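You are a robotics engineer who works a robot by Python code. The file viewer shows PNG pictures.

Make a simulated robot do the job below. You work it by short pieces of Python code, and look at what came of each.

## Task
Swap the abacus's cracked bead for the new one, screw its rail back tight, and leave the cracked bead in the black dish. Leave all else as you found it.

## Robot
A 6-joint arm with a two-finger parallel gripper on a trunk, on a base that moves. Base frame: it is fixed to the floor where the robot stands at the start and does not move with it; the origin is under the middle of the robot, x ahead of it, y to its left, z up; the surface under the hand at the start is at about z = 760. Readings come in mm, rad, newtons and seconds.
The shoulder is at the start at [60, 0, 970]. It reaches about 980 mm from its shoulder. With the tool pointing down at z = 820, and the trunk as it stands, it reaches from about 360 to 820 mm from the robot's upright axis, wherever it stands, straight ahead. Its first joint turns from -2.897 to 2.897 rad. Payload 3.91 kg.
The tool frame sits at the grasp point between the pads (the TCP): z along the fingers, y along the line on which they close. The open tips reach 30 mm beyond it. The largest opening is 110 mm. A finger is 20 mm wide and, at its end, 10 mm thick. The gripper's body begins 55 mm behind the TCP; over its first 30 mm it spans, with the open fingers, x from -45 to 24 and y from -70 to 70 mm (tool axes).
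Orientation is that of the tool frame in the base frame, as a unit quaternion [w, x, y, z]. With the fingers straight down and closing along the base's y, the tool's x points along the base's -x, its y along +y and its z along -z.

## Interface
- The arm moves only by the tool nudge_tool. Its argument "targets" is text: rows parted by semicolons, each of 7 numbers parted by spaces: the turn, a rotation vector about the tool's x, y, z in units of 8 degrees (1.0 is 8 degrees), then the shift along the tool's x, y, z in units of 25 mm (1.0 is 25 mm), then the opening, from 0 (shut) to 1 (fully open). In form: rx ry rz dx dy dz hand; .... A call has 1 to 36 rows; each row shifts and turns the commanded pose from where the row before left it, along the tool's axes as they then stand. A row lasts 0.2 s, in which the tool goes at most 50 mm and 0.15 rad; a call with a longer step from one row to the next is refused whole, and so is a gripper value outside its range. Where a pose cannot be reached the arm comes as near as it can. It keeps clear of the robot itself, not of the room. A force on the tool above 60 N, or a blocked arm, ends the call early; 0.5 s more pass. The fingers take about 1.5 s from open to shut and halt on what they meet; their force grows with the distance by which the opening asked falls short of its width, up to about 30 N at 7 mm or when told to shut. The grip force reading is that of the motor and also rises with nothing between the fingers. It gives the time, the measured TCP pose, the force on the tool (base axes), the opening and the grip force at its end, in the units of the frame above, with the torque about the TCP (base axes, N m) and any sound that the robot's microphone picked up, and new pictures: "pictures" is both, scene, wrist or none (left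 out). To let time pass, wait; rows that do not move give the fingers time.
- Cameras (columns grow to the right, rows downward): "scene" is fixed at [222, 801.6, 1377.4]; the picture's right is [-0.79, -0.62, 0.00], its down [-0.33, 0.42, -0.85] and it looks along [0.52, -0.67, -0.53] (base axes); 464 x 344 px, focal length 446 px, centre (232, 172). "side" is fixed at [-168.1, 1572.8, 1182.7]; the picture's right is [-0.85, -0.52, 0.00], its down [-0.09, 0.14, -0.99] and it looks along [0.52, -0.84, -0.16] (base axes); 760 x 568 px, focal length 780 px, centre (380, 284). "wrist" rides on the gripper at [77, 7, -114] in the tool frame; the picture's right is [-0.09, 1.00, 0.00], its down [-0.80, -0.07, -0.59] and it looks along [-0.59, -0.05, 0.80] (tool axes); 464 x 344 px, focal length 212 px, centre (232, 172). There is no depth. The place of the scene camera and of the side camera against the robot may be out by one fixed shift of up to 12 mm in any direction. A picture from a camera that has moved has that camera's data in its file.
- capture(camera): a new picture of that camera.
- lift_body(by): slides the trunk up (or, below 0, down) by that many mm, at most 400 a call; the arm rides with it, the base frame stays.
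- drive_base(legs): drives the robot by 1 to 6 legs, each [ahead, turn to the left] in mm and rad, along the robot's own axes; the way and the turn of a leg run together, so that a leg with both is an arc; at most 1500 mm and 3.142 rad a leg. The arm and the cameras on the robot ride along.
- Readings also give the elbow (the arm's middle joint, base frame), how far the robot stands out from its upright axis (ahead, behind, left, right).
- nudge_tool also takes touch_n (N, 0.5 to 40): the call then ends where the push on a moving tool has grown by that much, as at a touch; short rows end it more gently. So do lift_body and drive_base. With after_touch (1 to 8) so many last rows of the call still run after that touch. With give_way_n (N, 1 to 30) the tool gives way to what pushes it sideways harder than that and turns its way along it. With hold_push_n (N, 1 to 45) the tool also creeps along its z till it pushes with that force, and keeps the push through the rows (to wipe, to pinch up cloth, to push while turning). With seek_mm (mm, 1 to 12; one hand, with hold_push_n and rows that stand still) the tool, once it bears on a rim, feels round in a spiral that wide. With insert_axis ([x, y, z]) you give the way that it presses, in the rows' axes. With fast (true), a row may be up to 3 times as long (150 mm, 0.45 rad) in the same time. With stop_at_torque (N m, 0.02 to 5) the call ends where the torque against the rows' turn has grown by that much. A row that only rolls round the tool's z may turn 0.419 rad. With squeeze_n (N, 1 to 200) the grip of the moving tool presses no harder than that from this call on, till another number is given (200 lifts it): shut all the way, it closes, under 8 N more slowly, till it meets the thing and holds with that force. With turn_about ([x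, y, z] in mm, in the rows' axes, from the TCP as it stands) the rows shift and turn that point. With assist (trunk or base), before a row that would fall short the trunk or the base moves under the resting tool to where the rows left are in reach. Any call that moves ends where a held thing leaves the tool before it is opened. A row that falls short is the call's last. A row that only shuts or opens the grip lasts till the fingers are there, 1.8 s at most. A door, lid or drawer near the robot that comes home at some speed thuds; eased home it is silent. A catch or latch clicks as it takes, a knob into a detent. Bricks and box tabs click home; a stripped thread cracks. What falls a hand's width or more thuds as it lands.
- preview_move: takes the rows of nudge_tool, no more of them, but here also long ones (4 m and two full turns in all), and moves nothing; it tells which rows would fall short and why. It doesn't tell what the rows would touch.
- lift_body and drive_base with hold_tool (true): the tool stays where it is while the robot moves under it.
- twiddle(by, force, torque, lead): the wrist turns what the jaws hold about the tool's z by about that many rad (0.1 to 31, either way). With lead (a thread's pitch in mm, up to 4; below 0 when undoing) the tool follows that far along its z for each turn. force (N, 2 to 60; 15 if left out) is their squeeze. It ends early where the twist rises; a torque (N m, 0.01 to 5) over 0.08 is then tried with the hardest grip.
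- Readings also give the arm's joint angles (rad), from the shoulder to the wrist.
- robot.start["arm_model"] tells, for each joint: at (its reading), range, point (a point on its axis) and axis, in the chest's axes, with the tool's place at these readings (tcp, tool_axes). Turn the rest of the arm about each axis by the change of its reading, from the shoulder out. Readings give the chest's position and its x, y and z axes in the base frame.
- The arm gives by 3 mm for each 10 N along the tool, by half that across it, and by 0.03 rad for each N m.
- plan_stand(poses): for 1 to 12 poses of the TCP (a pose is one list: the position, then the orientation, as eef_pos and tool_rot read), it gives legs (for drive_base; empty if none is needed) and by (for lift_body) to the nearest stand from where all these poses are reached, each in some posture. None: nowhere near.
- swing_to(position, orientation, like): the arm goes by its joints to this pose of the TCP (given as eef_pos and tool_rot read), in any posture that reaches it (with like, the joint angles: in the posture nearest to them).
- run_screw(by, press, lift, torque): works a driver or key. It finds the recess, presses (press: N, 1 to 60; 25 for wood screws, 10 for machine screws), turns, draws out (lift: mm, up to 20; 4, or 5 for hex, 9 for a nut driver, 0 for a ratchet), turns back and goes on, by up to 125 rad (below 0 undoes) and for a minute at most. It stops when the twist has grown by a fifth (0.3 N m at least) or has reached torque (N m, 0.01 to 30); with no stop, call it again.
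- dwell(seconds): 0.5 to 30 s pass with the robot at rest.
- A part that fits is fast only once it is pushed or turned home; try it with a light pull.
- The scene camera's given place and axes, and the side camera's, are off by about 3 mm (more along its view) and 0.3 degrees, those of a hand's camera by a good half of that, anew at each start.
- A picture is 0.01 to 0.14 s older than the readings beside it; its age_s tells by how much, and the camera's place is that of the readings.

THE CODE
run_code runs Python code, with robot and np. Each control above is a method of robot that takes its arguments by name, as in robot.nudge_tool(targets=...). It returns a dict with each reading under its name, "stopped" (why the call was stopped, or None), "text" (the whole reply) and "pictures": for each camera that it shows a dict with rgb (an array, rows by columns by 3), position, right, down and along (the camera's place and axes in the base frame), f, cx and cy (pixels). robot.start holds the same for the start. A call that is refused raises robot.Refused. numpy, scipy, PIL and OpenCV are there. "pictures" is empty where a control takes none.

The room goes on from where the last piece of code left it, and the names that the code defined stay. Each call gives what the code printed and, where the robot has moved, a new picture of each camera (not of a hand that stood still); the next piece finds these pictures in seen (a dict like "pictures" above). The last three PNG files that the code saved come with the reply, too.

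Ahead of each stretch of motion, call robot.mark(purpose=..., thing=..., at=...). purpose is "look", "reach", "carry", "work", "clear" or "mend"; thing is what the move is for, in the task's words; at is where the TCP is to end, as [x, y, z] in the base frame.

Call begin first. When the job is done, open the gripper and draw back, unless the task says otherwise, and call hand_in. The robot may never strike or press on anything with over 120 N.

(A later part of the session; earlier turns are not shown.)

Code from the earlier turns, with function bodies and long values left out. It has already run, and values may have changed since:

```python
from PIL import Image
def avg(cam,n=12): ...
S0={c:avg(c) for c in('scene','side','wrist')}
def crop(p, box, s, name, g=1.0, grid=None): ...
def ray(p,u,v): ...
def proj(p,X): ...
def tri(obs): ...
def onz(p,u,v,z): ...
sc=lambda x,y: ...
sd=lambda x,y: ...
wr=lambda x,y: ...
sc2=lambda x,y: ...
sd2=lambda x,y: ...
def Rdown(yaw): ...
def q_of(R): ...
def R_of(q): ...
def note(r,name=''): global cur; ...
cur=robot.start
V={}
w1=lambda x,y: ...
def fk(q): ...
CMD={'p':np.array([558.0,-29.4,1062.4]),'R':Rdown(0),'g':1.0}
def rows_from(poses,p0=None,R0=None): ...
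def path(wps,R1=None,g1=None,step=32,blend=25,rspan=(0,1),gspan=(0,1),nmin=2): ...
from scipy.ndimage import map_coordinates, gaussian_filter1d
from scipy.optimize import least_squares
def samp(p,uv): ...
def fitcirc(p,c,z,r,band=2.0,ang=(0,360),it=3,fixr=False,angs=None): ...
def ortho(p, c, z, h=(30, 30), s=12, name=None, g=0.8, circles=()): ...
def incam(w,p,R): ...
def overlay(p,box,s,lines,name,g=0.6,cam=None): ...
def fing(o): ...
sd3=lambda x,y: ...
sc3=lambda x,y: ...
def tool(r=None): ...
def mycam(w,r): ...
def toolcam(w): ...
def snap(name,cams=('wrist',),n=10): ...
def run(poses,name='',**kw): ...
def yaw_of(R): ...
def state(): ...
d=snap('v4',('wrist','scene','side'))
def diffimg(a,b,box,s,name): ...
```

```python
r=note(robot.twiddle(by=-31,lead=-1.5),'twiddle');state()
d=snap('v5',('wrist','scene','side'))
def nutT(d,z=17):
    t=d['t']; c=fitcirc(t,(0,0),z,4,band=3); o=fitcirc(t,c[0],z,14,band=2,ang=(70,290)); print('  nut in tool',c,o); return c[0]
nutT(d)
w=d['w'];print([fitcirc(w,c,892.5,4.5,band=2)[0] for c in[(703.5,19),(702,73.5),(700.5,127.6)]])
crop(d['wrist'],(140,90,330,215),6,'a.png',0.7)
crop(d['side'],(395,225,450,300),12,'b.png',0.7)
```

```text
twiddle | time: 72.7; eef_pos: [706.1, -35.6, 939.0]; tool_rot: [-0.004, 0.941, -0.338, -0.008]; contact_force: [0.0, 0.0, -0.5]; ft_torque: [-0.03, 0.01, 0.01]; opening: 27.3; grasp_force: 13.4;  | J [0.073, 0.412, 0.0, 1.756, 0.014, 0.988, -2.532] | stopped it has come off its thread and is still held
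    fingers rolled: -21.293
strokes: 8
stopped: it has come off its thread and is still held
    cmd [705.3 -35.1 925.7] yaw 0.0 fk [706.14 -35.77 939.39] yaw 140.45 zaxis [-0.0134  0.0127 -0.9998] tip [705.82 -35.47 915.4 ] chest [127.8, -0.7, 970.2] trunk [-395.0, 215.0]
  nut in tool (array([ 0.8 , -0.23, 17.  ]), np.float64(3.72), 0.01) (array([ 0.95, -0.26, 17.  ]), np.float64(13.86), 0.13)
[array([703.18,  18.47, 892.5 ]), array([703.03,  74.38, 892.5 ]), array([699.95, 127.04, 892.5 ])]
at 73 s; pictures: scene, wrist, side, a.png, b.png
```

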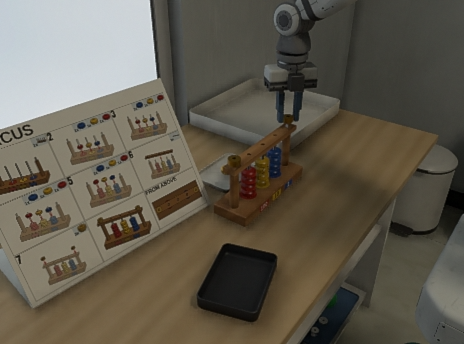

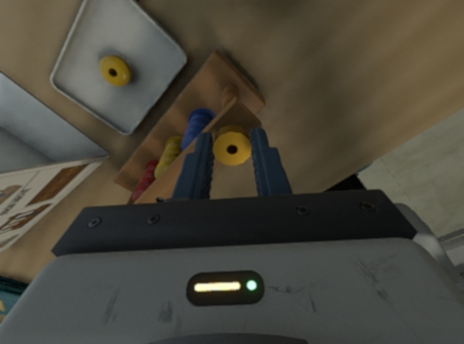

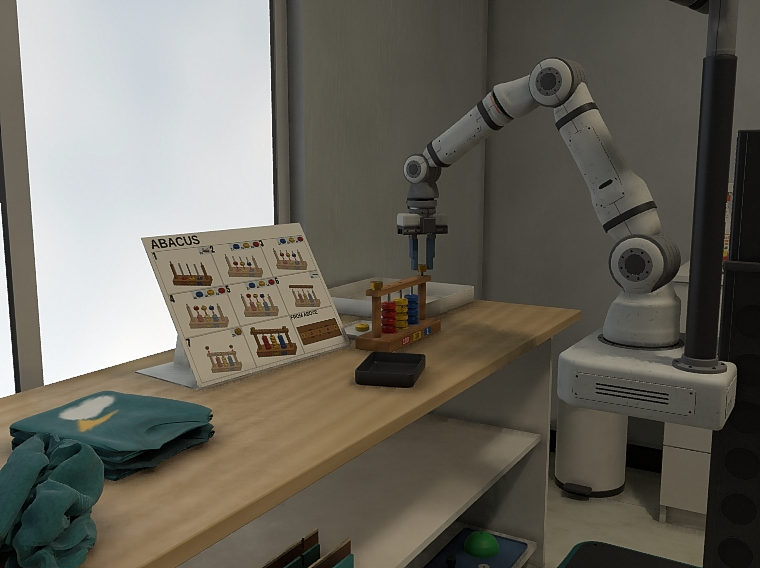

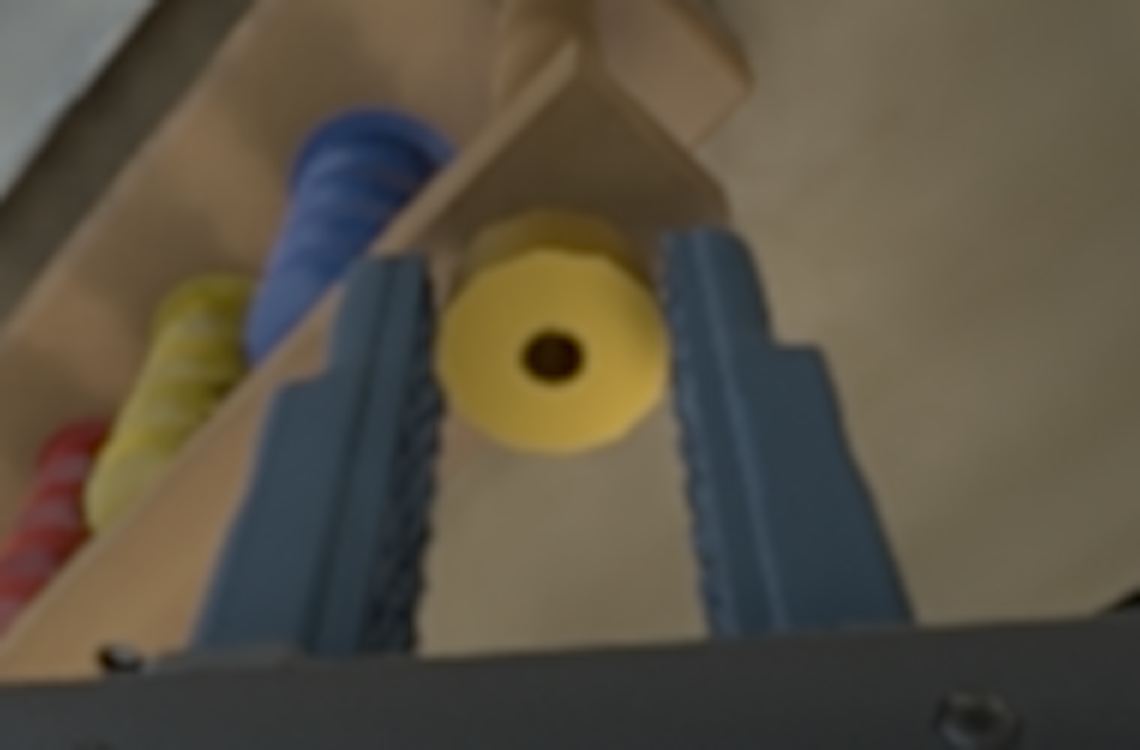

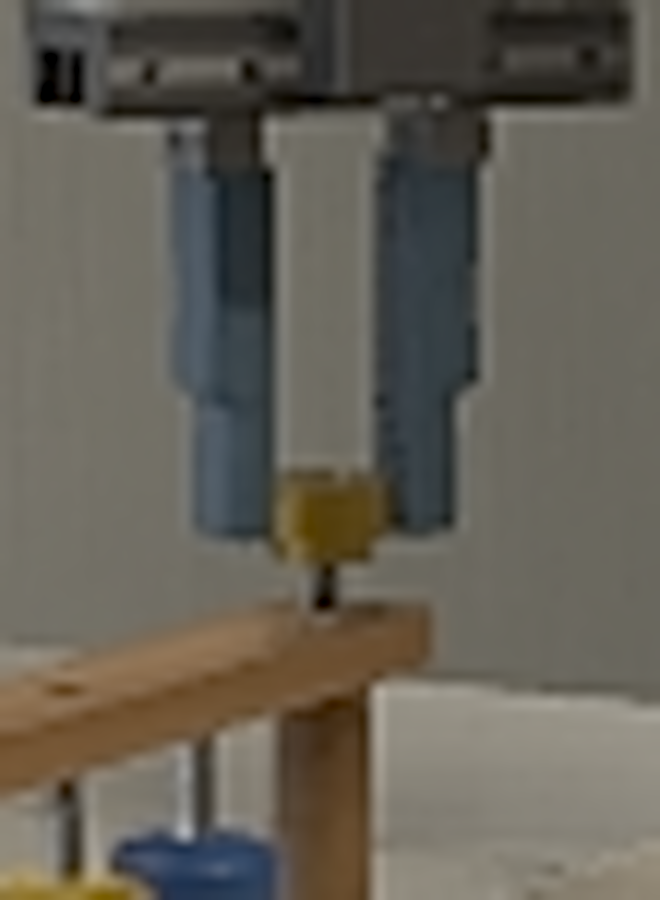

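```python
def sync(g=None):
    p,R=tool();CMD['p']=p;CMD['R']=R
    if g is not None: CMD['g']=g
sync(0.0)
NR=np.array([600,-36.]);NL=np.array([600,180.])
robot.mark(purpose='carry',thing="the rail's right nut",at=[600,-36,795])
r=run(path([[706,-35.6,965],[600,-36,950],[600,-36,808]],R1=Rdown(0),blend=45,rspan=(0.03,0.97)),'carry nutR',squeeze_n=20)
d=snap('v6',('wrist','scene','side'));nutT(d)
crop(d['wrist'],(140,90,330,215),6,'a.png',0.7)
crop(d['side'],(360,260,490,360),8,'b.png',0.7)
```

```text
carry nutR | time: 77.7; eef_pos: [601.9, -36.2, 809.5]; tool_rot: [0.0, -0.002, 1.0, 0.002]; contact_force: [0.4, 0.4, 0.0]; ft_torque: [0.03, 0.0, -0.02]; opening: 27.3; grasp_force: 17.3;  | J [0.089, 0.428, 0.0, 2.204, 0.007, 0.511, -0.098] | stopped None
    cmd [600. -36. 808.] yaw 0.0 fk [600.32 -36.37 808.42] yaw 0.17 zaxis [-0.001   0.0035 -1.    ] tip [600.3  -36.28 784.42] chest [127.9, -0.7, 970.2] trunk [-395.0, 215.0]
  nut in tool (array([ 0.84, -0.27, 17.  ]), np.float64(3.93), 0.0) (array([ 1.02, -0.12, 17.  ]), np.float64(13.84), 0.12)
at 78 s; pictures: scene, wrist, side, a.png, b.png
```

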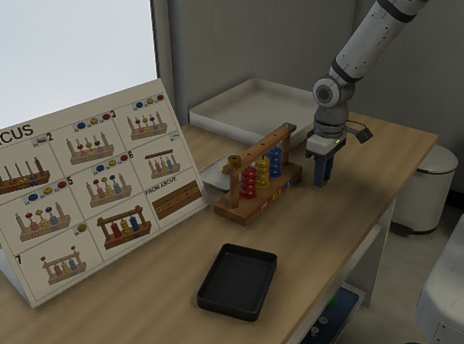

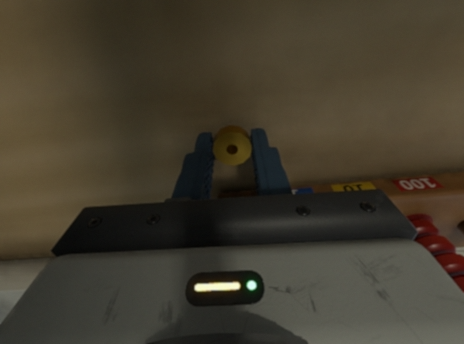

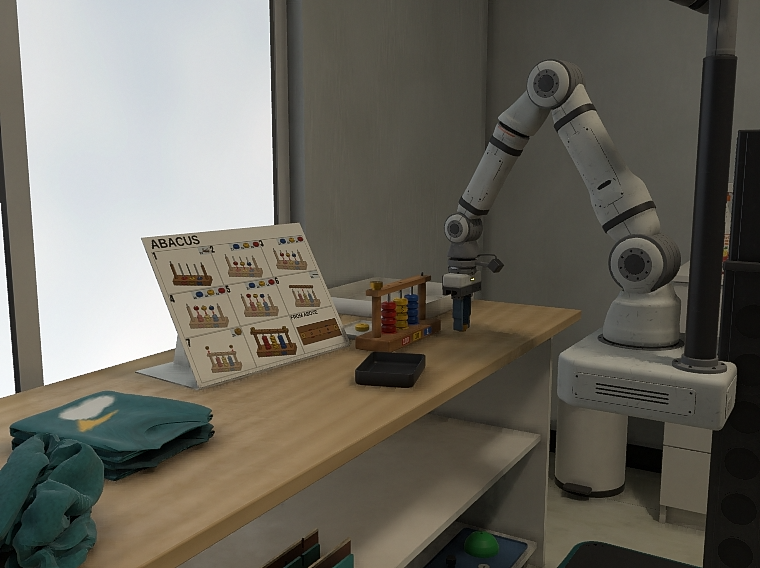

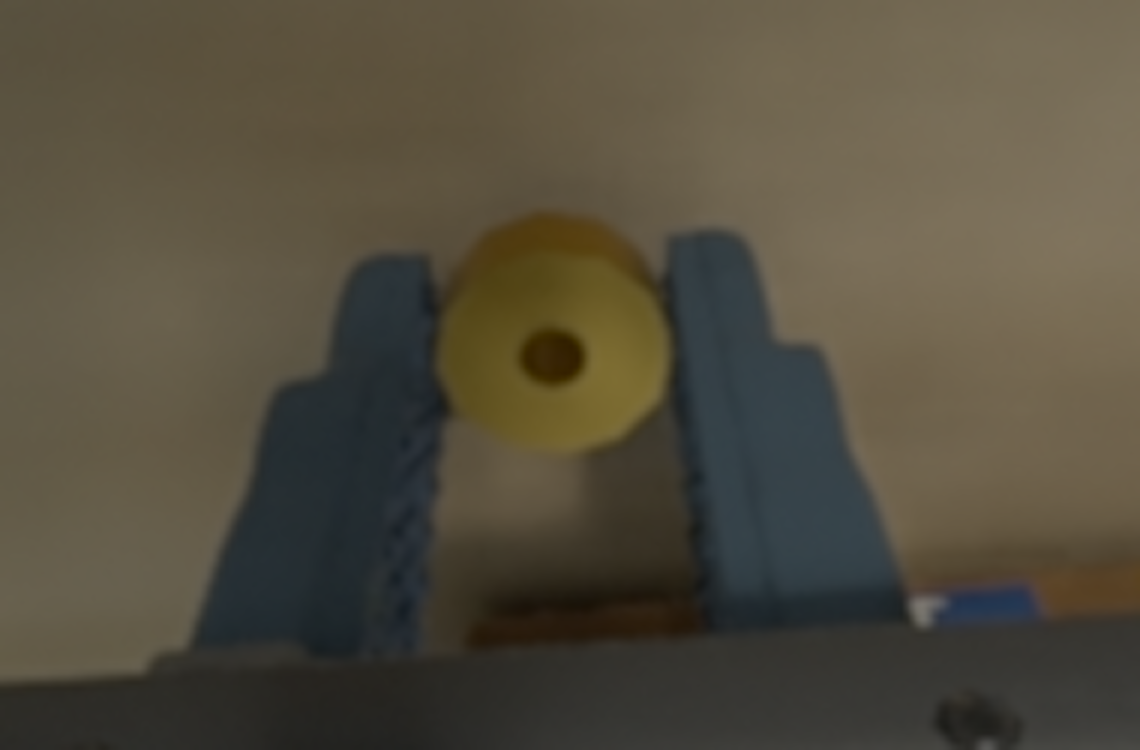

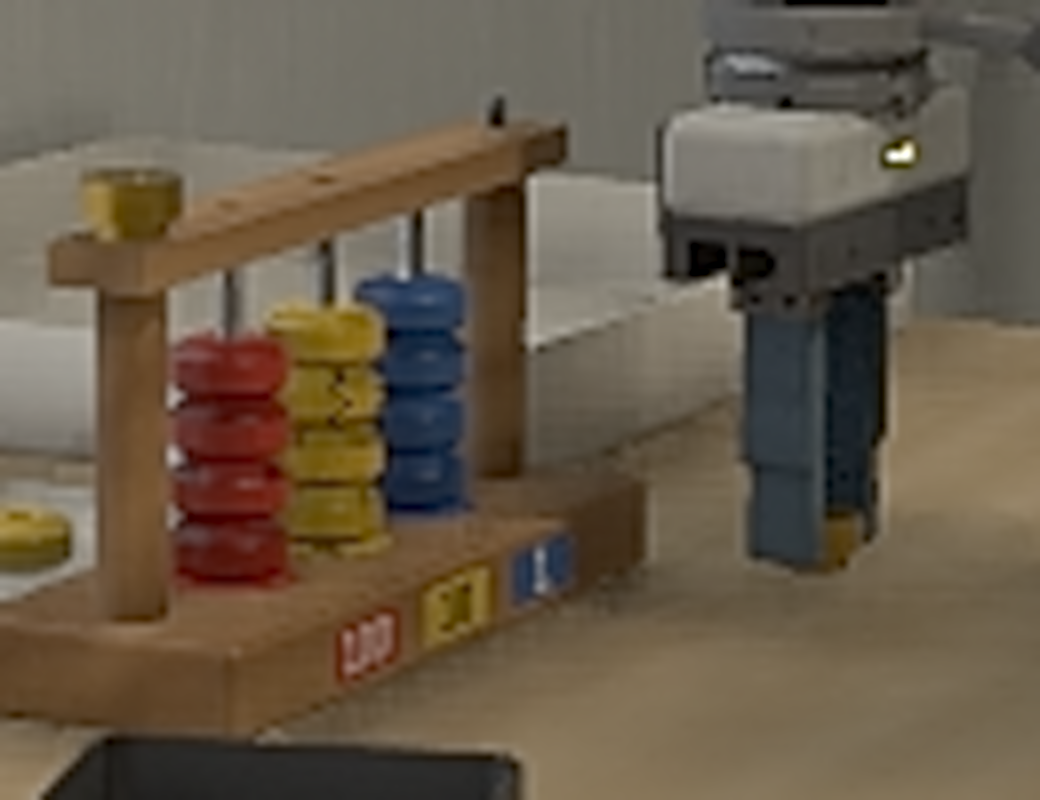

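```python
def down(zs,xy=None,name='down',R1=None,**kw):
    p0=CMD['p'].copy();xy=p0[:2] if xy is None else np.array(xy,float);poses=[]
    for i,z in enumerate(zs):
        poses.append((np.r_[xy,z],R1 or CMD['R'],CMD['g']))
    r=run(poses,name,**kw)
    if r['stopped']: CMD['p'][2]=tool()[0][2]
    return r
r=down([804,800,798]+list(np.arange(797,789,-1.)),touch_n=3)
```

```text
down | time: 79.8; eef_pos: [600.0, -35.6, 793.8]; tool_rot: [0.001, -0.003, 1.0, 0.002]; contact_force: [-0.7, 0.0, 1.9]; ft_torque: [-0.02, 0.0, 0.01]; opening: 27.3; grasp_force: 18.0;  | J [0.086, 0.459, 0.0, 2.208, 0.007, 0.475, -0.096] | stopped stopped in row 8: the force on the tool changed by as much as was asked; the commanded pose now lies on the row's line, as far along as the tool got
    stopped in row 8: the force on the tool changed by as much as was asked; the commanded pose now lies on the row's line, as far along as the tool got
    cmd [600. -36. 790.] yaw 0.0 fk [600.54 -35.19 794.75] yaw 0.22 zaxis [-0.      0.0032 -1.    ] tip [600.54 -35.11 770.75] chest [127.7, -0.7, 970.2] trunk [-395.0, 215.0]
at 80 s; pictures: scene, wrist, side
```

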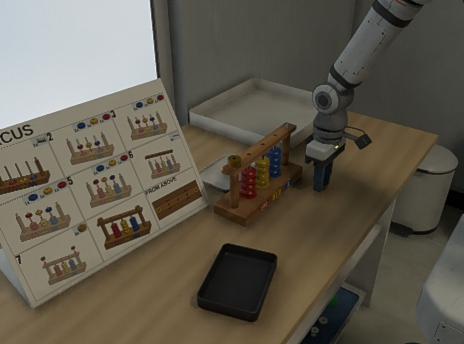

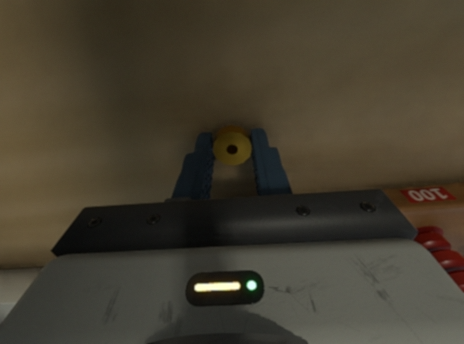

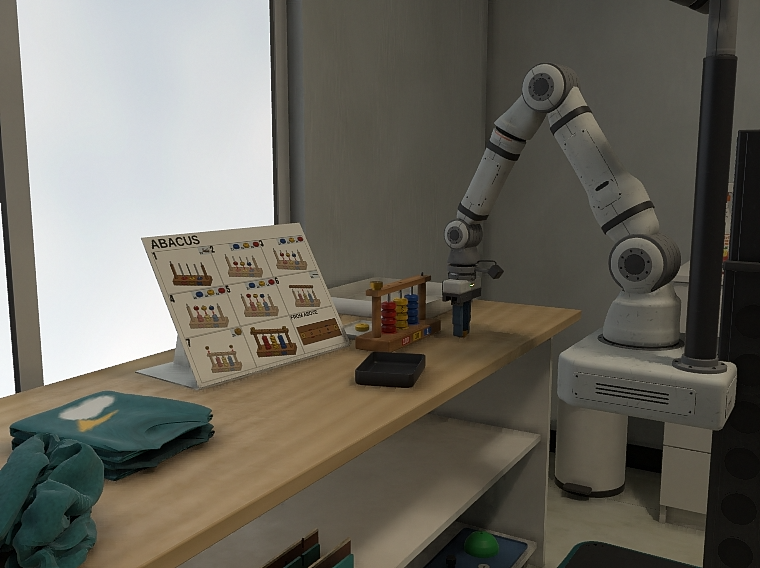

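```python
def grip(mm,name='grip',**kw): return run([(CMD['p'],CMD['R'],mm/110)],name,**kw)
robot.mark(purpose='clear',thing="the rail's right nut",at=[600,-36,795])
grip(42,'open')
d=snap('v7');print('nutR on table',fitcirc(d['w'],(600,-35.5),777.7,4,band=3))
robot.mark(purpose='reach',thing="the rail's left nut",at=[699.5,182.5,926])
r=run(path([[600,-36,870],[640,120,975],[699.5,182.5,975],[699.5,182.5,950]],blend=50),'hover nutL')
d=snap('v8',('wrist','scene','side'));w=d['w']
for z in (908,909.5,911): print(fitcirc(w,(699.5,182.5),z,4,band=3),fitcirc(w,(699.5,182.5),z,14,band=3,ang=(-110,110)))
print([fitcirc(w,c,892.5,4.5,band=2.5) for c in[(705,19),(703,73.5),(701,127.6)]])
crop(d['wrist'],(0,30,330,215),4,'a.png',0.7)
```

```text
open | time: 80.3; eef_pos: [600.1, -35.5, 793.6]; tool_rot: [0.001, -0.003, 1.0, 0.002]; contact_force: [0.6, -0.1, 0.8]; mean force: [0.0, 0.1, 0.47]; ft_torque: [0.01, 0.04, 0.01]; opening: 42.1; grasp_force: 0.0;  | J [0.086, 0.459, 0.0, 2.208, 0.007, 0.475, -0.096] | stopped None
    cmd [600.   -36.   794.75] yaw 0.0 fk [600.54 -35.19 794.75] yaw 0.22 zaxis [-0.      0.0032 -1.    ] tip [600.54 -35.11 770.75] chest [127.8, -0.7, 970.2] trunk [-395.0, 215.0]
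nutR on table (array([599.53, -35.42, 777.7 ]), np.float64(3.87), 0.0)
hover nutL | time: 83.8; eef_pos: [700.0, 183.7, 948.8]; tool_rot: [0.001, -0.003, 1.0, 0.002]; contact_force: [0.0, 0.0, 0.0]; ft_torque: [0.02, -0.01, 0.05]; opening: 42.1; grasp_force: 0.0;  | J [-0.344, 0.447, 0.0, 1.667, 0.003, 1.026, 0.339] | stopped None
    cmd [699.5 182.5 950. ] yaw 0.0 fk [699.81 183.52 950.25] yaw 0.20 zaxis [ 7.e-04  3.e-03 -1.e+00] tip [699.82 183.59 926.25] chest [127.7, -0.7, 970.2] trunk [-395.0, 215.0]
(array([699.67, 179.94, 908.  ]), np.float64(4.02), 0.09) (array([700.23, 179.95, 908.  ]), np.float64(13.85), 0.1)
(array([698.93, 180.02, 909.5 ]), np.float64(3.98), 0.09) (array([699.47, 180.04, 909.5 ]), np.float64(13.73), 0.1)
(array([698.18, 180.11, 911.  ]), np.float64(3.93), 0.06) (array([698.71, 180.13, 911.  ]), np.float64(13.6), 0.1)
[(array([704.66,  15.2 , 892.5 ]), np.float64(4.32), 0.05), (array([702.87,  70.3 , 892.5 ]), np.float64(4.42), 0.08), (array([701.05, 125.31, 892.5 ]), np.float64(4.57), 0.12)]
at 84 s; pictures: scene, wrist, side, a.png
```

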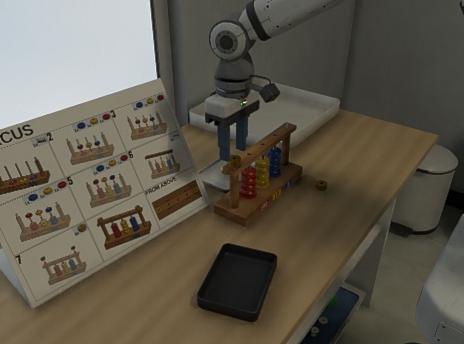

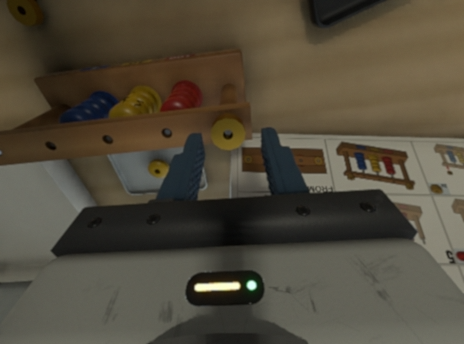

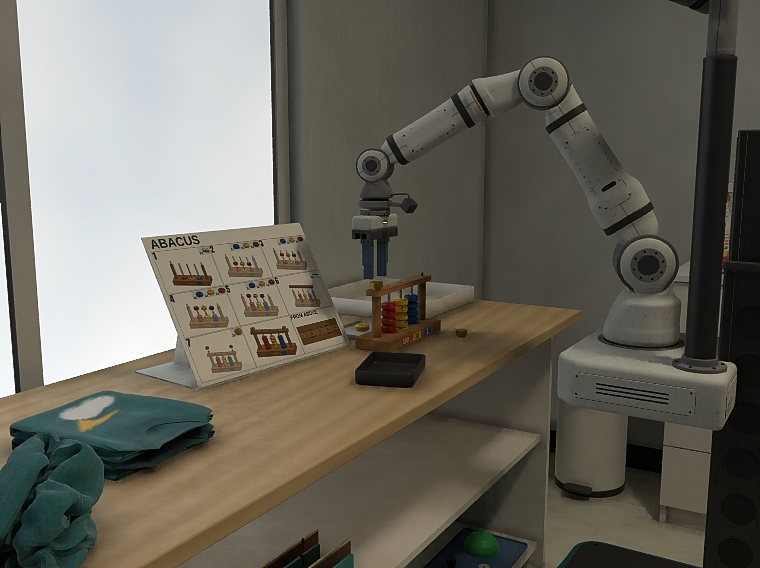

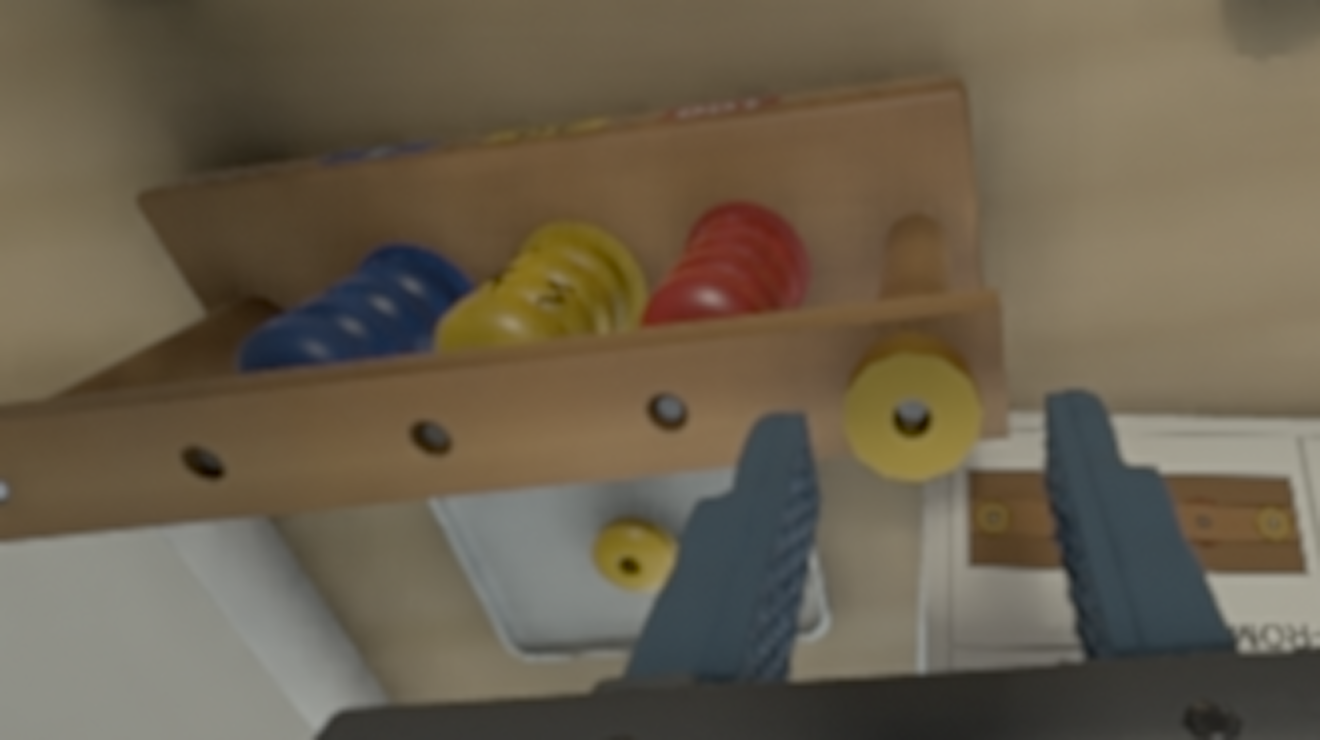

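```python
def shift(a,b,box):
    A=a['f32'];B=b['f32'];ys,xs=np.mgrid[box[1]:box[3],box[0]:box[2]].astype(float)
    from scipy.ndimage import gaussian_filter
    A=gaussian_filter(A,(.7,.7,0));B=gaussian_filter(B,(.7,.7,0))
    def f(x): return np.concatenate([(map_coordinates(B[...,k],[ys+x[1],xs+x[0]],order=3)*x[2]+x[3]-A[box[1]:box[3],box[0]:box[2],k]).ravel() for k in range(3)])
    return least_squares(f,[0,0,1,0],loss='soft_l1',f_scale=3).x[:2].round(2)
SB={'scene':{'lab1':(283,178,295,191),'lab100':(258,200,271,213),'cornerL':(211,200,250,229)},'side':{'lab1':(423,325,434,337),'lab100':(400,334,412,347),'postL':(368,300,379,340),'postR':(420,286,430,320)}}
def moved(d):
    for c in SB: print(c,{k:shift(S0[c],d[c],b).tolist() for k,b in SB[c].items()})
for k in('v4','v5','v8'): print(k);moved(V[k])
diffimg(S0['scene'],V['v8']['scene'],(205,105,315,235),4,'a.png')
for k in('v1','v3','v5','v8'):
    w=V[k]['w']
    for z in (776,780): print(k,fitcirc(w,onz(w,*{'v1':(273.8,185.3),'v3':(296,168.8),'v5':(112.3,72.3),'v8':(157.3,171.3)}[k],z),z,4.5,band=2))
```

```text
v4
scene {'lab1': [-0.07, -0.14], 'lab100': [0.01, -0.04], 'cornerL': [0.02, 0.01]}
side {'lab1': [-0.27, 0.02], 'lab100': [-0.0, -0.03], 'postL': [-0.03, 0.01], 'postR': [-0.08, -0.1]}
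v5
scene {'lab1': [-0.16, -0.7], 'lab100': [0.04, -0.3], 'cornerL': [0.21, -0.2]}
side {'lab1': [-0.58, -0.18], 'lab100': [0.08, -0.13], 'postL': [0.05, -0.02], 'postR': [-0.41, -0.01]}
v8
scene {'lab1': [-0.21, -0.53], 'lab100': [0.04, -0.3], 'cornerL': [0.18, -0.19]}
side {'lab1': [-0.54, -0.16], 'lab100': [0.07, -0.11], 'postL': [0.17, -0.04], 'postR': [-0.29, 6.79]}
v1 (array([825.35,  50.13, 776.  ]), np.float64(3.76), 0.09)
v1 (array([821.9,  49.4, 780. ]), np.float64(3.73), 0.09)
v3 (array([823.11,  52.34, 776.  ]), np.float64(3.56), 0.33)
v3 (array([820.15,  51.47, 780.  ]), np.float64(3.26), 0.51)
v5 (array([821.12,  53.65, 776.  ]), np.float64(4.46), 0.12)
v5 (array([820.29,  51.55, 780.  ]), np.float64(4.4), 0.12)
v8 (array([823.36,  46.81, 776.  ]), np.float64(4.16), 0.07)
v8 (array([820.57,  48.79, 780.  ]), np.float64(4.11), 0.07)
at 84 s; pictures: a.png
```

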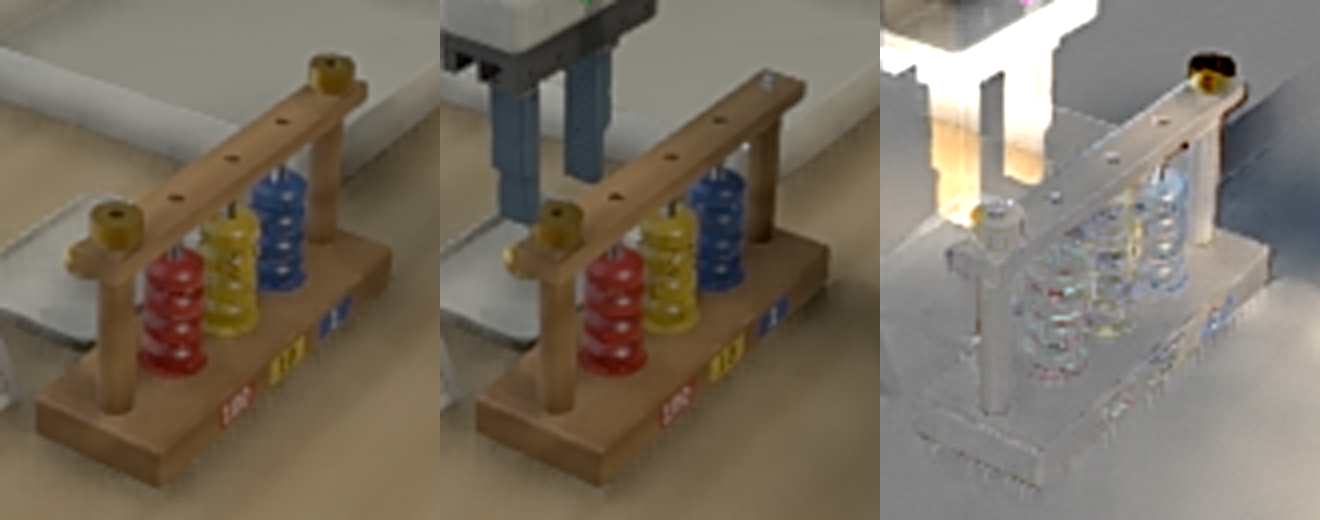

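```python
r=run(path([[699.3,179.5,926.3]],g1=35/110,step=12),'down nutL')
d=snap('v9');c=nutT(d);w=d['w']
print(fitcirc(w,(699.5,180),910,4,band=3))
```

```text
down nutL | time: 84.7; eef_pos: [699.4, 180.4, 925.7]; tool_rot: [0.0, -0.003, 1.0, 0.002]; contact_force: [-0.6, 0.1, 0.6]; ft_torque: [0.01, 0.01, 0.02]; opening: 36.2; grasp_force: 0.2;  | J [-0.337, 0.471, 0.0, 1.7, 0.003, 0.97, 0.332] | stopped None
    cmd [699.3 179.5 926.3] yaw 0.0 fk [699.58 179.39 926.29] yaw 0.20 zaxis [-2.0e-04  2.5e-03 -1.0e+00] tip [699.58 179.45 902.29] chest [127.7, -0.7, 970.2] trunk [-395.0, 215.0]
  nut in tool (array([ 0.43,  0.08, 17.  ]), np.float64(3.94), 0.09) (array([ 0.29,  0.1 , 17.  ]), np.float64(14.03), 0.12)
(array([698.74, 179.55, 910.  ]), np.float64(3.92), 0.09)
at 85 s; pictures: scene, wrist, side
```

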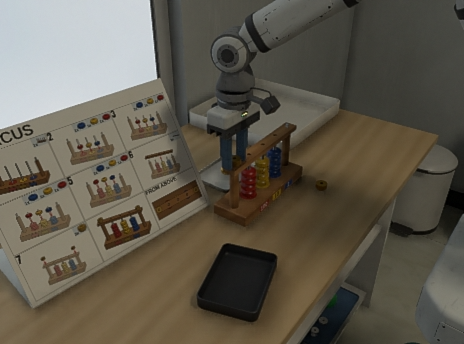

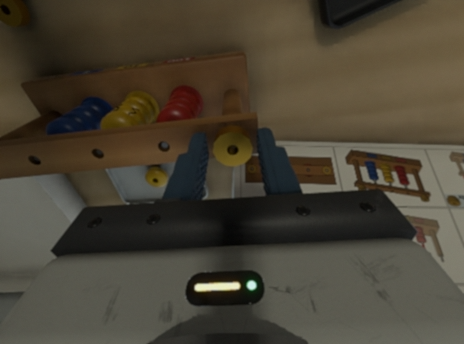

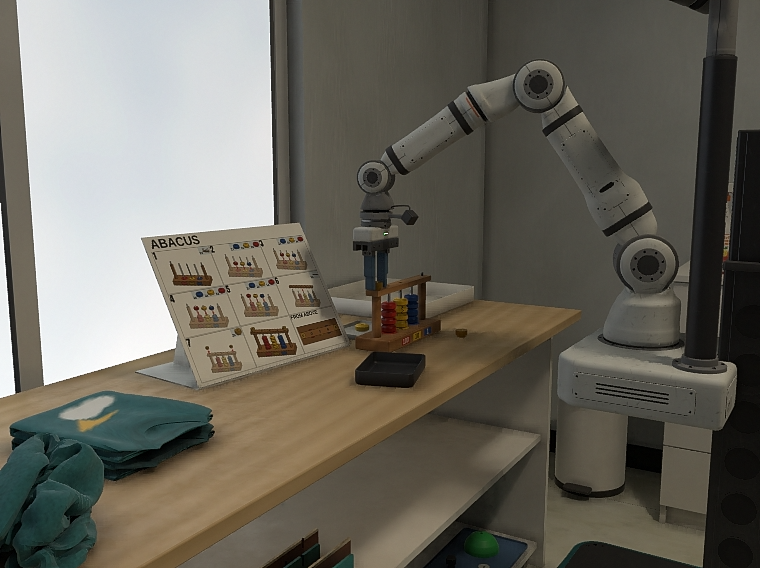

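```python
top=tri([(S0['scene'],158.5,78.5),(S0['side'],130+848/5,215+38/5)]);bot=tri([(S0['scene'],195+112/9,105+890/9),(S0['side'],130+1080/5,215+635/5)]);print(top,bot)
xat=lambda z:np.interp(z+7,[bot[0][2],top[0][2]],[bot[0][0],top[0][0]])-4
print(xat(900),xat(981),xat(1020))
if xat(981)-700>100 and xat(1020)-700>130:
    robot.mark(purpose='work',thing="the rail's left nut",at=[699.5,179.5,939])
    r=note(robot.twiddle(by=-31,lead=-1.5,torque=0.3),'twiddle');state()
    d=snap('v10',('wrist','scene','side'));nutT(d);moved(d)
    crop(d['wrist'],(100,60,370,215),4.5,'a.png',0.7)
    crop(d['side'],(350,235,440,310),12,'b.png',0.7)
```

```text
(array([ 910.7,  174. , 1035.8]), [[1.4, 0.9], [-1.3, -0.8]]) (array([769.6, 193.3, 779.7]), [[-0.2, -0.1], [0.2, 0.1]])
835.7367825068333 880.3642717688404 901.8515814135104
twiddle | time: 146.3; eef_pos: [700.9, 181.2, 938.4]; tool_rot: [0.007, 0.996, -0.088, 0.003]; contact_force: [0.0, 1.1, -0.8]; ft_torque: [-0.01, -0.03, 0.02]; opening: 27.1; grasp_force: 13.8;  | J [-0.346, 0.461, 0.0, 1.682, -0.019, 0.998, -2.608] | stopped it has come off its thread and is still held
    fingers rolled: -28.1
strokes: 10
stopped: it has come off its thread and is still held
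    cmd [699.3 179.5 926.3] yaw 0.0 fk [700.63 180.92 937.66] yaw 169.85 zaxis [ 0.0061 -0.0148 -0.9999] tip [700.78 180.56 913.67] chest [127.8, -0.7, 970.2] trunk [-395.0, 215.0]
  nut in tool (array([-0.34, -0.22, 17.  ]), np.float64(3.67), 0.01) (array([-0.3 , -0.26, 17.  ]), np.float64(14.21), 0.07)
scene {'lab1': [-0.58, -0.29], 'lab100': [-0.59, -0.38], 'cornerL': [-0.57, -0.4]}
side {'lab1': [-0.7, -0.08], 'lab100': [-0.77, -0.13], 'postL': [-0.8, -0.06], 'postR': [-0.24, 7.64]}
at 146 s; pictures: scene, wrist, side, a.png, b.png
```

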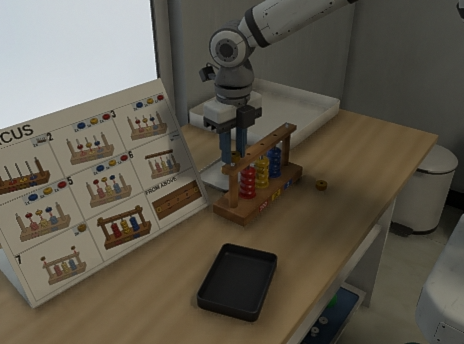

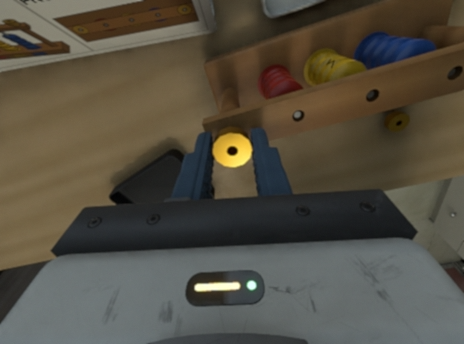

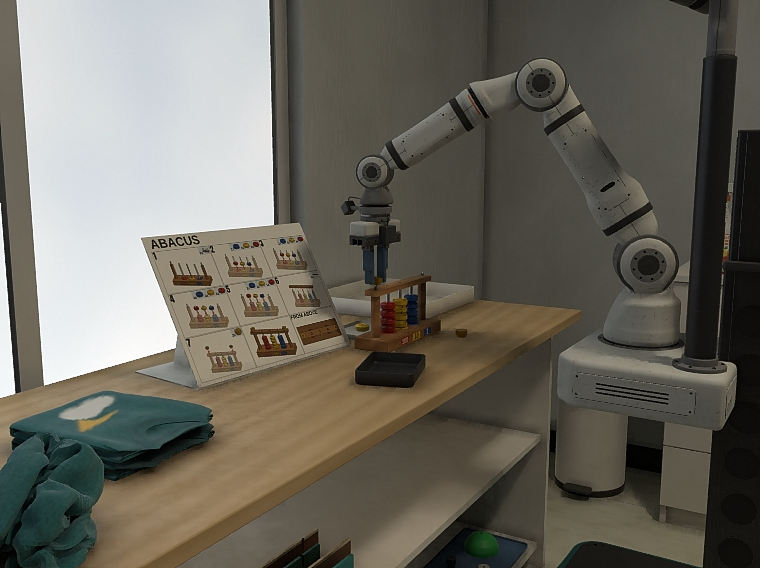

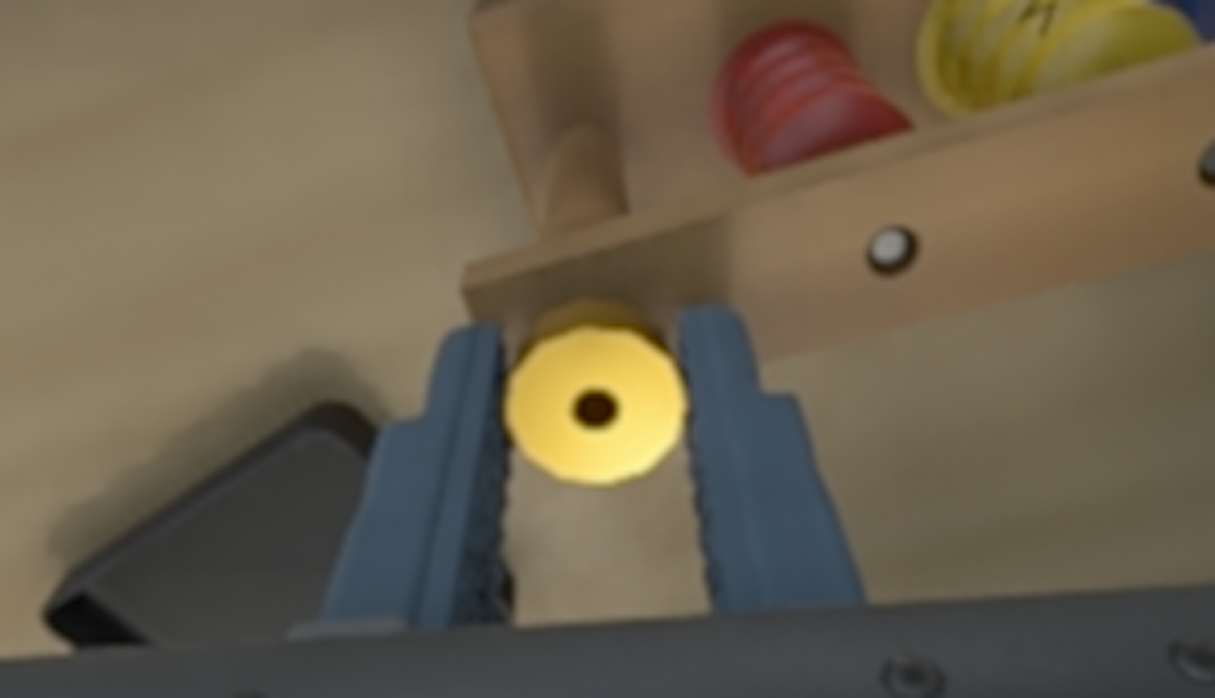

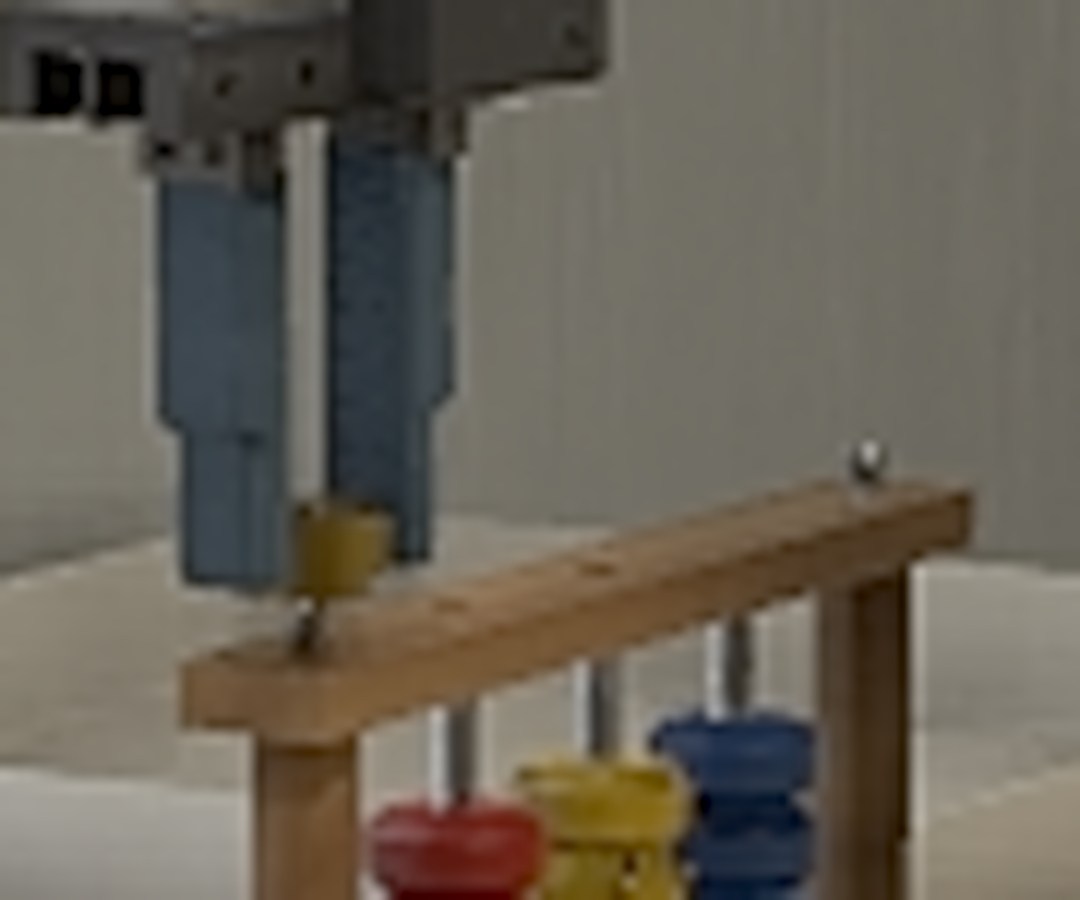

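```python
w=V['v10']['w']
for z in(892.5,894.5): print([fitcirc(w,onz(w,u,v,z),z,4.5,band=2) for u,v in[(297.7,115.5),(372.5,96),(455,73)]])
sync(0.0)
NL=np.array([594,178.])
robot.mark(purpose='carry',thing="the rail's left nut",at=[594,178,795])
r=run(path([[700.6,180.9,962],[*NL,945],[*NL,802]],R1=Rdown(91.5),blend=45,rspan=(0.03,0.97)),'carry nutL',squeeze_n=20)
r=down([799,797.5]+list(np.arange(796.5,790,-1.)),touch_n=3)
d=snap('v11');nutT(d)
```

```text
[(array([700.75, 126.47, 892.5 ]), np.float64(4.07), 0.17), (array([702.36,  71.99, 892.5 ]), np.float64(4.47), 0.07), (array([703.45,  17.35, 892.5 ]), np.float64(4.51), 0.06)]
[(array([701.67, 126.92, 894.5 ]), np.float64(4.02), 0.18), (array([703.27,  73.12, 894.5 ]), np.float64(4.41), 0.07), (array([704.34,  19.17, 894.5 ]), np.float64(4.46), 0.06)]
carry nutL | time: 149.2; eef_pos: [593.8, 178.3, 801.2]; tool_rot: [0.002, 0.718, -0.696, 0.0]; contact_force: [0.6, -1.0, -0.2]; ft_torque: [-0.03, 0.0, 0.02]; opening: 27.1; grasp_force: 17.7;  | J [-0.417, 0.49, 0.0, 2.115, 0.0, 0.541, -1.187] | stopped None
    cmd [594. 178. 802.] yaw 91.5 fk [592.72 178.84 801.21] yaw 91.91 zaxis [-0.0039 -0.0018 -1.    ] tip [592.63 178.79 777.21] chest [127.7, -0.7, 970.2] trunk [-395.0, 215.0]
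down | time: 151.4; eef_pos: [594.9, 178.4, 793.4]; tool_rot: [0.001, 0.719, -0.695, -0.001]; contact_force: [-0.1, -0.3, 0.8]; ft_torque: [-0.04, 0.0, -0.01]; opening: 27.1; grasp_force: 17.5;  | J [-0.414, 0.508, 0.0, 2.112, -0.002, 0.525, -1.189] | stopped stopped in row 8: the force on the tool changed by as much as was asked; the commanded pose now lies on the row's line, as far along as the tool got
    stopped in row 8: the force on the tool changed by as much as was asked; the commanded pose now lies on the row's line, as far along as the tool got
    cmd [594.  178.  790.5] yaw 91.5 fk [594.9  178.12 793.88] yaw 91.95 zaxis [-0.0026 -0.0023 -1.    ] tip [594.83 178.06 769.88] chest [127.8, -0.7, 970.2] trunk [-395.0, 215.0]
  nut in tool (array([-0.31, -0.22, 17.  ]), np.float64(3.96), 0.01) (array([-0.18, -0.28, 17.  ]), np.float64(13.68), 0.14)
at 151 s; pictures: scene, wrist, side
```

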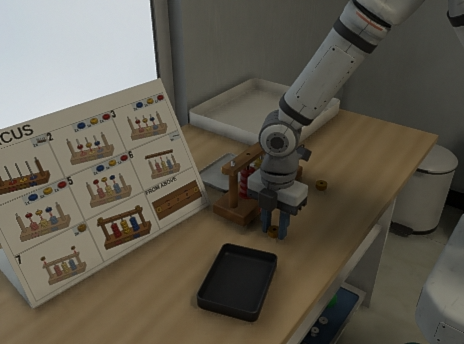

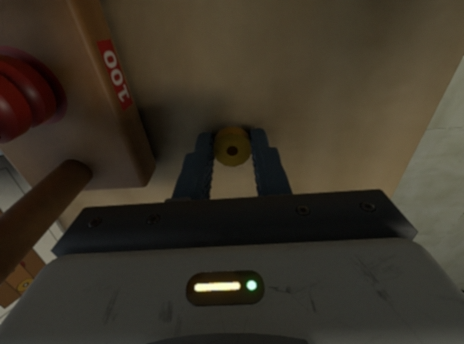

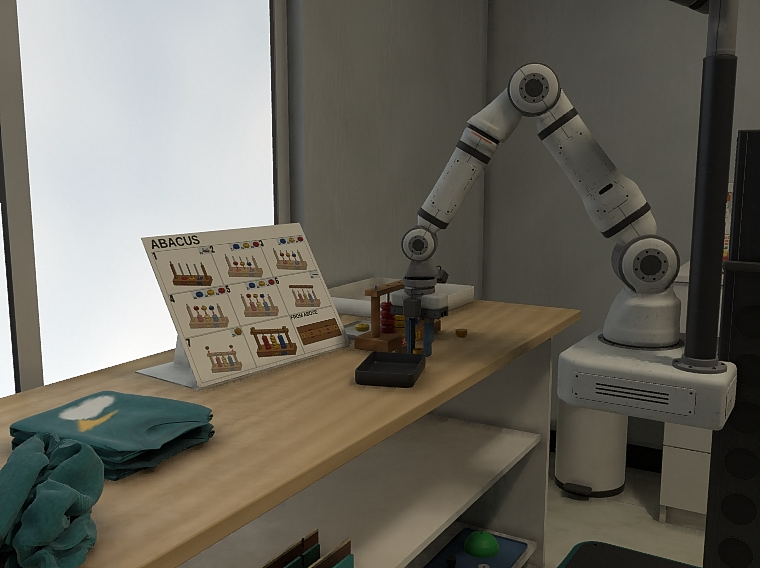

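```python
robot.mark(purpose='clear',thing="the rail's left nut",at=[594,178,794])
grip(46,'open')
d=snap('v12');print('nutL on table',fitcirc(d['w'],NL,777,4,band=3))
robot.mark(purpose='reach',thing="the rail",at=[703.5,72.5,914])
r=run(path([[*NL,945],[703.5,72.5,975],[703.5,72.5,942]],blend=50),'hover rail')
d=snap('v13',('wrist','scene','side'));w=d['w']
for z in(892.5,894.5): print([fitcirc(w,c,z,4.5,band=2.5) for c in[(704.5,18.5),(703.5,72.5),(702,126.5)]])
crop(d['wrist'],(130,0,340,215),5,'a.png',0.7)
ortho(w,(703.5,50),893.5,(30,125),5,'b.png')
```

```text
open | time: 152.1; eef_pos: [593.9, 177.5, 794.4]; tool_rot: [0.001, 0.716, -0.698, 0.0]; contact_force: [0.7, -0.5, 0.5]; mean force: [0.11, 0.11, 0.3]; ft_torque: [0.02, 0.0, -0.02]; opening: 46.4; grasp_force: 0.0;  | J [-0.412, 0.506, 0.0, 2.115, -0.002, 0.524, -1.182] | stopped None
    cmd [594.   178.   793.88] yaw 91.5 fk [594.37 176.92 794.12] yaw 91.43 zaxis [-0.0026 -0.0023 -1.    ] tip [594.3  176.86 770.12] chest [127.8, -0.7, 970.2] trunk [-395.0, 215.0]
nutL on table (array([594.88, 177.78, 777.  ]), np.float64(3.95), 0.01)
hover rail | time: 155.3; eef_pos: [704.3, 73.2, 942.4]; tool_rot: [0.001, 0.716, -0.698, 0.0]; contact_force: [0.3, 0.7, 0.1]; ft_torque: [0.02, 0.02, 0.02]; opening: 46.4; grasp_force: 0.0;  | J [-0.141, 0.407, 0.0, 1.756, -0.002, 0.983, -1.454] | stopped None
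    cmd [703.5  72.5 942. ] yaw 91.5 fk [703.38  72.46 941.97] yaw 91.46 zaxis [-0.004  -0.0023 -1.    ] tip [703.29  72.41 917.97] chest [127.7, -0.7, 970.2] trunk [-395.0, 215.0]
[(array([704.64,  18.34, 892.5 ]), np.float64(4.41), 0.02), (array([703.48,  72.97, 892.5 ]), np.float64(4.47), 0.08), (array([702.46, 127.88, 892.5 ]), np.float64(4.27), 0.07)]
[(array([704.58,  18.06, 894.5 ]), np.float64(4.36), 0.01), (array([703.42,  72.  , 894.5 ]), np.float64(4.42), 0.08), (array([702.43, 126.26, 894.5 ]), np.float64(4.22), 0.07)]
at 155 s; pictures: scene, wrist, side, a.png, b.png
```

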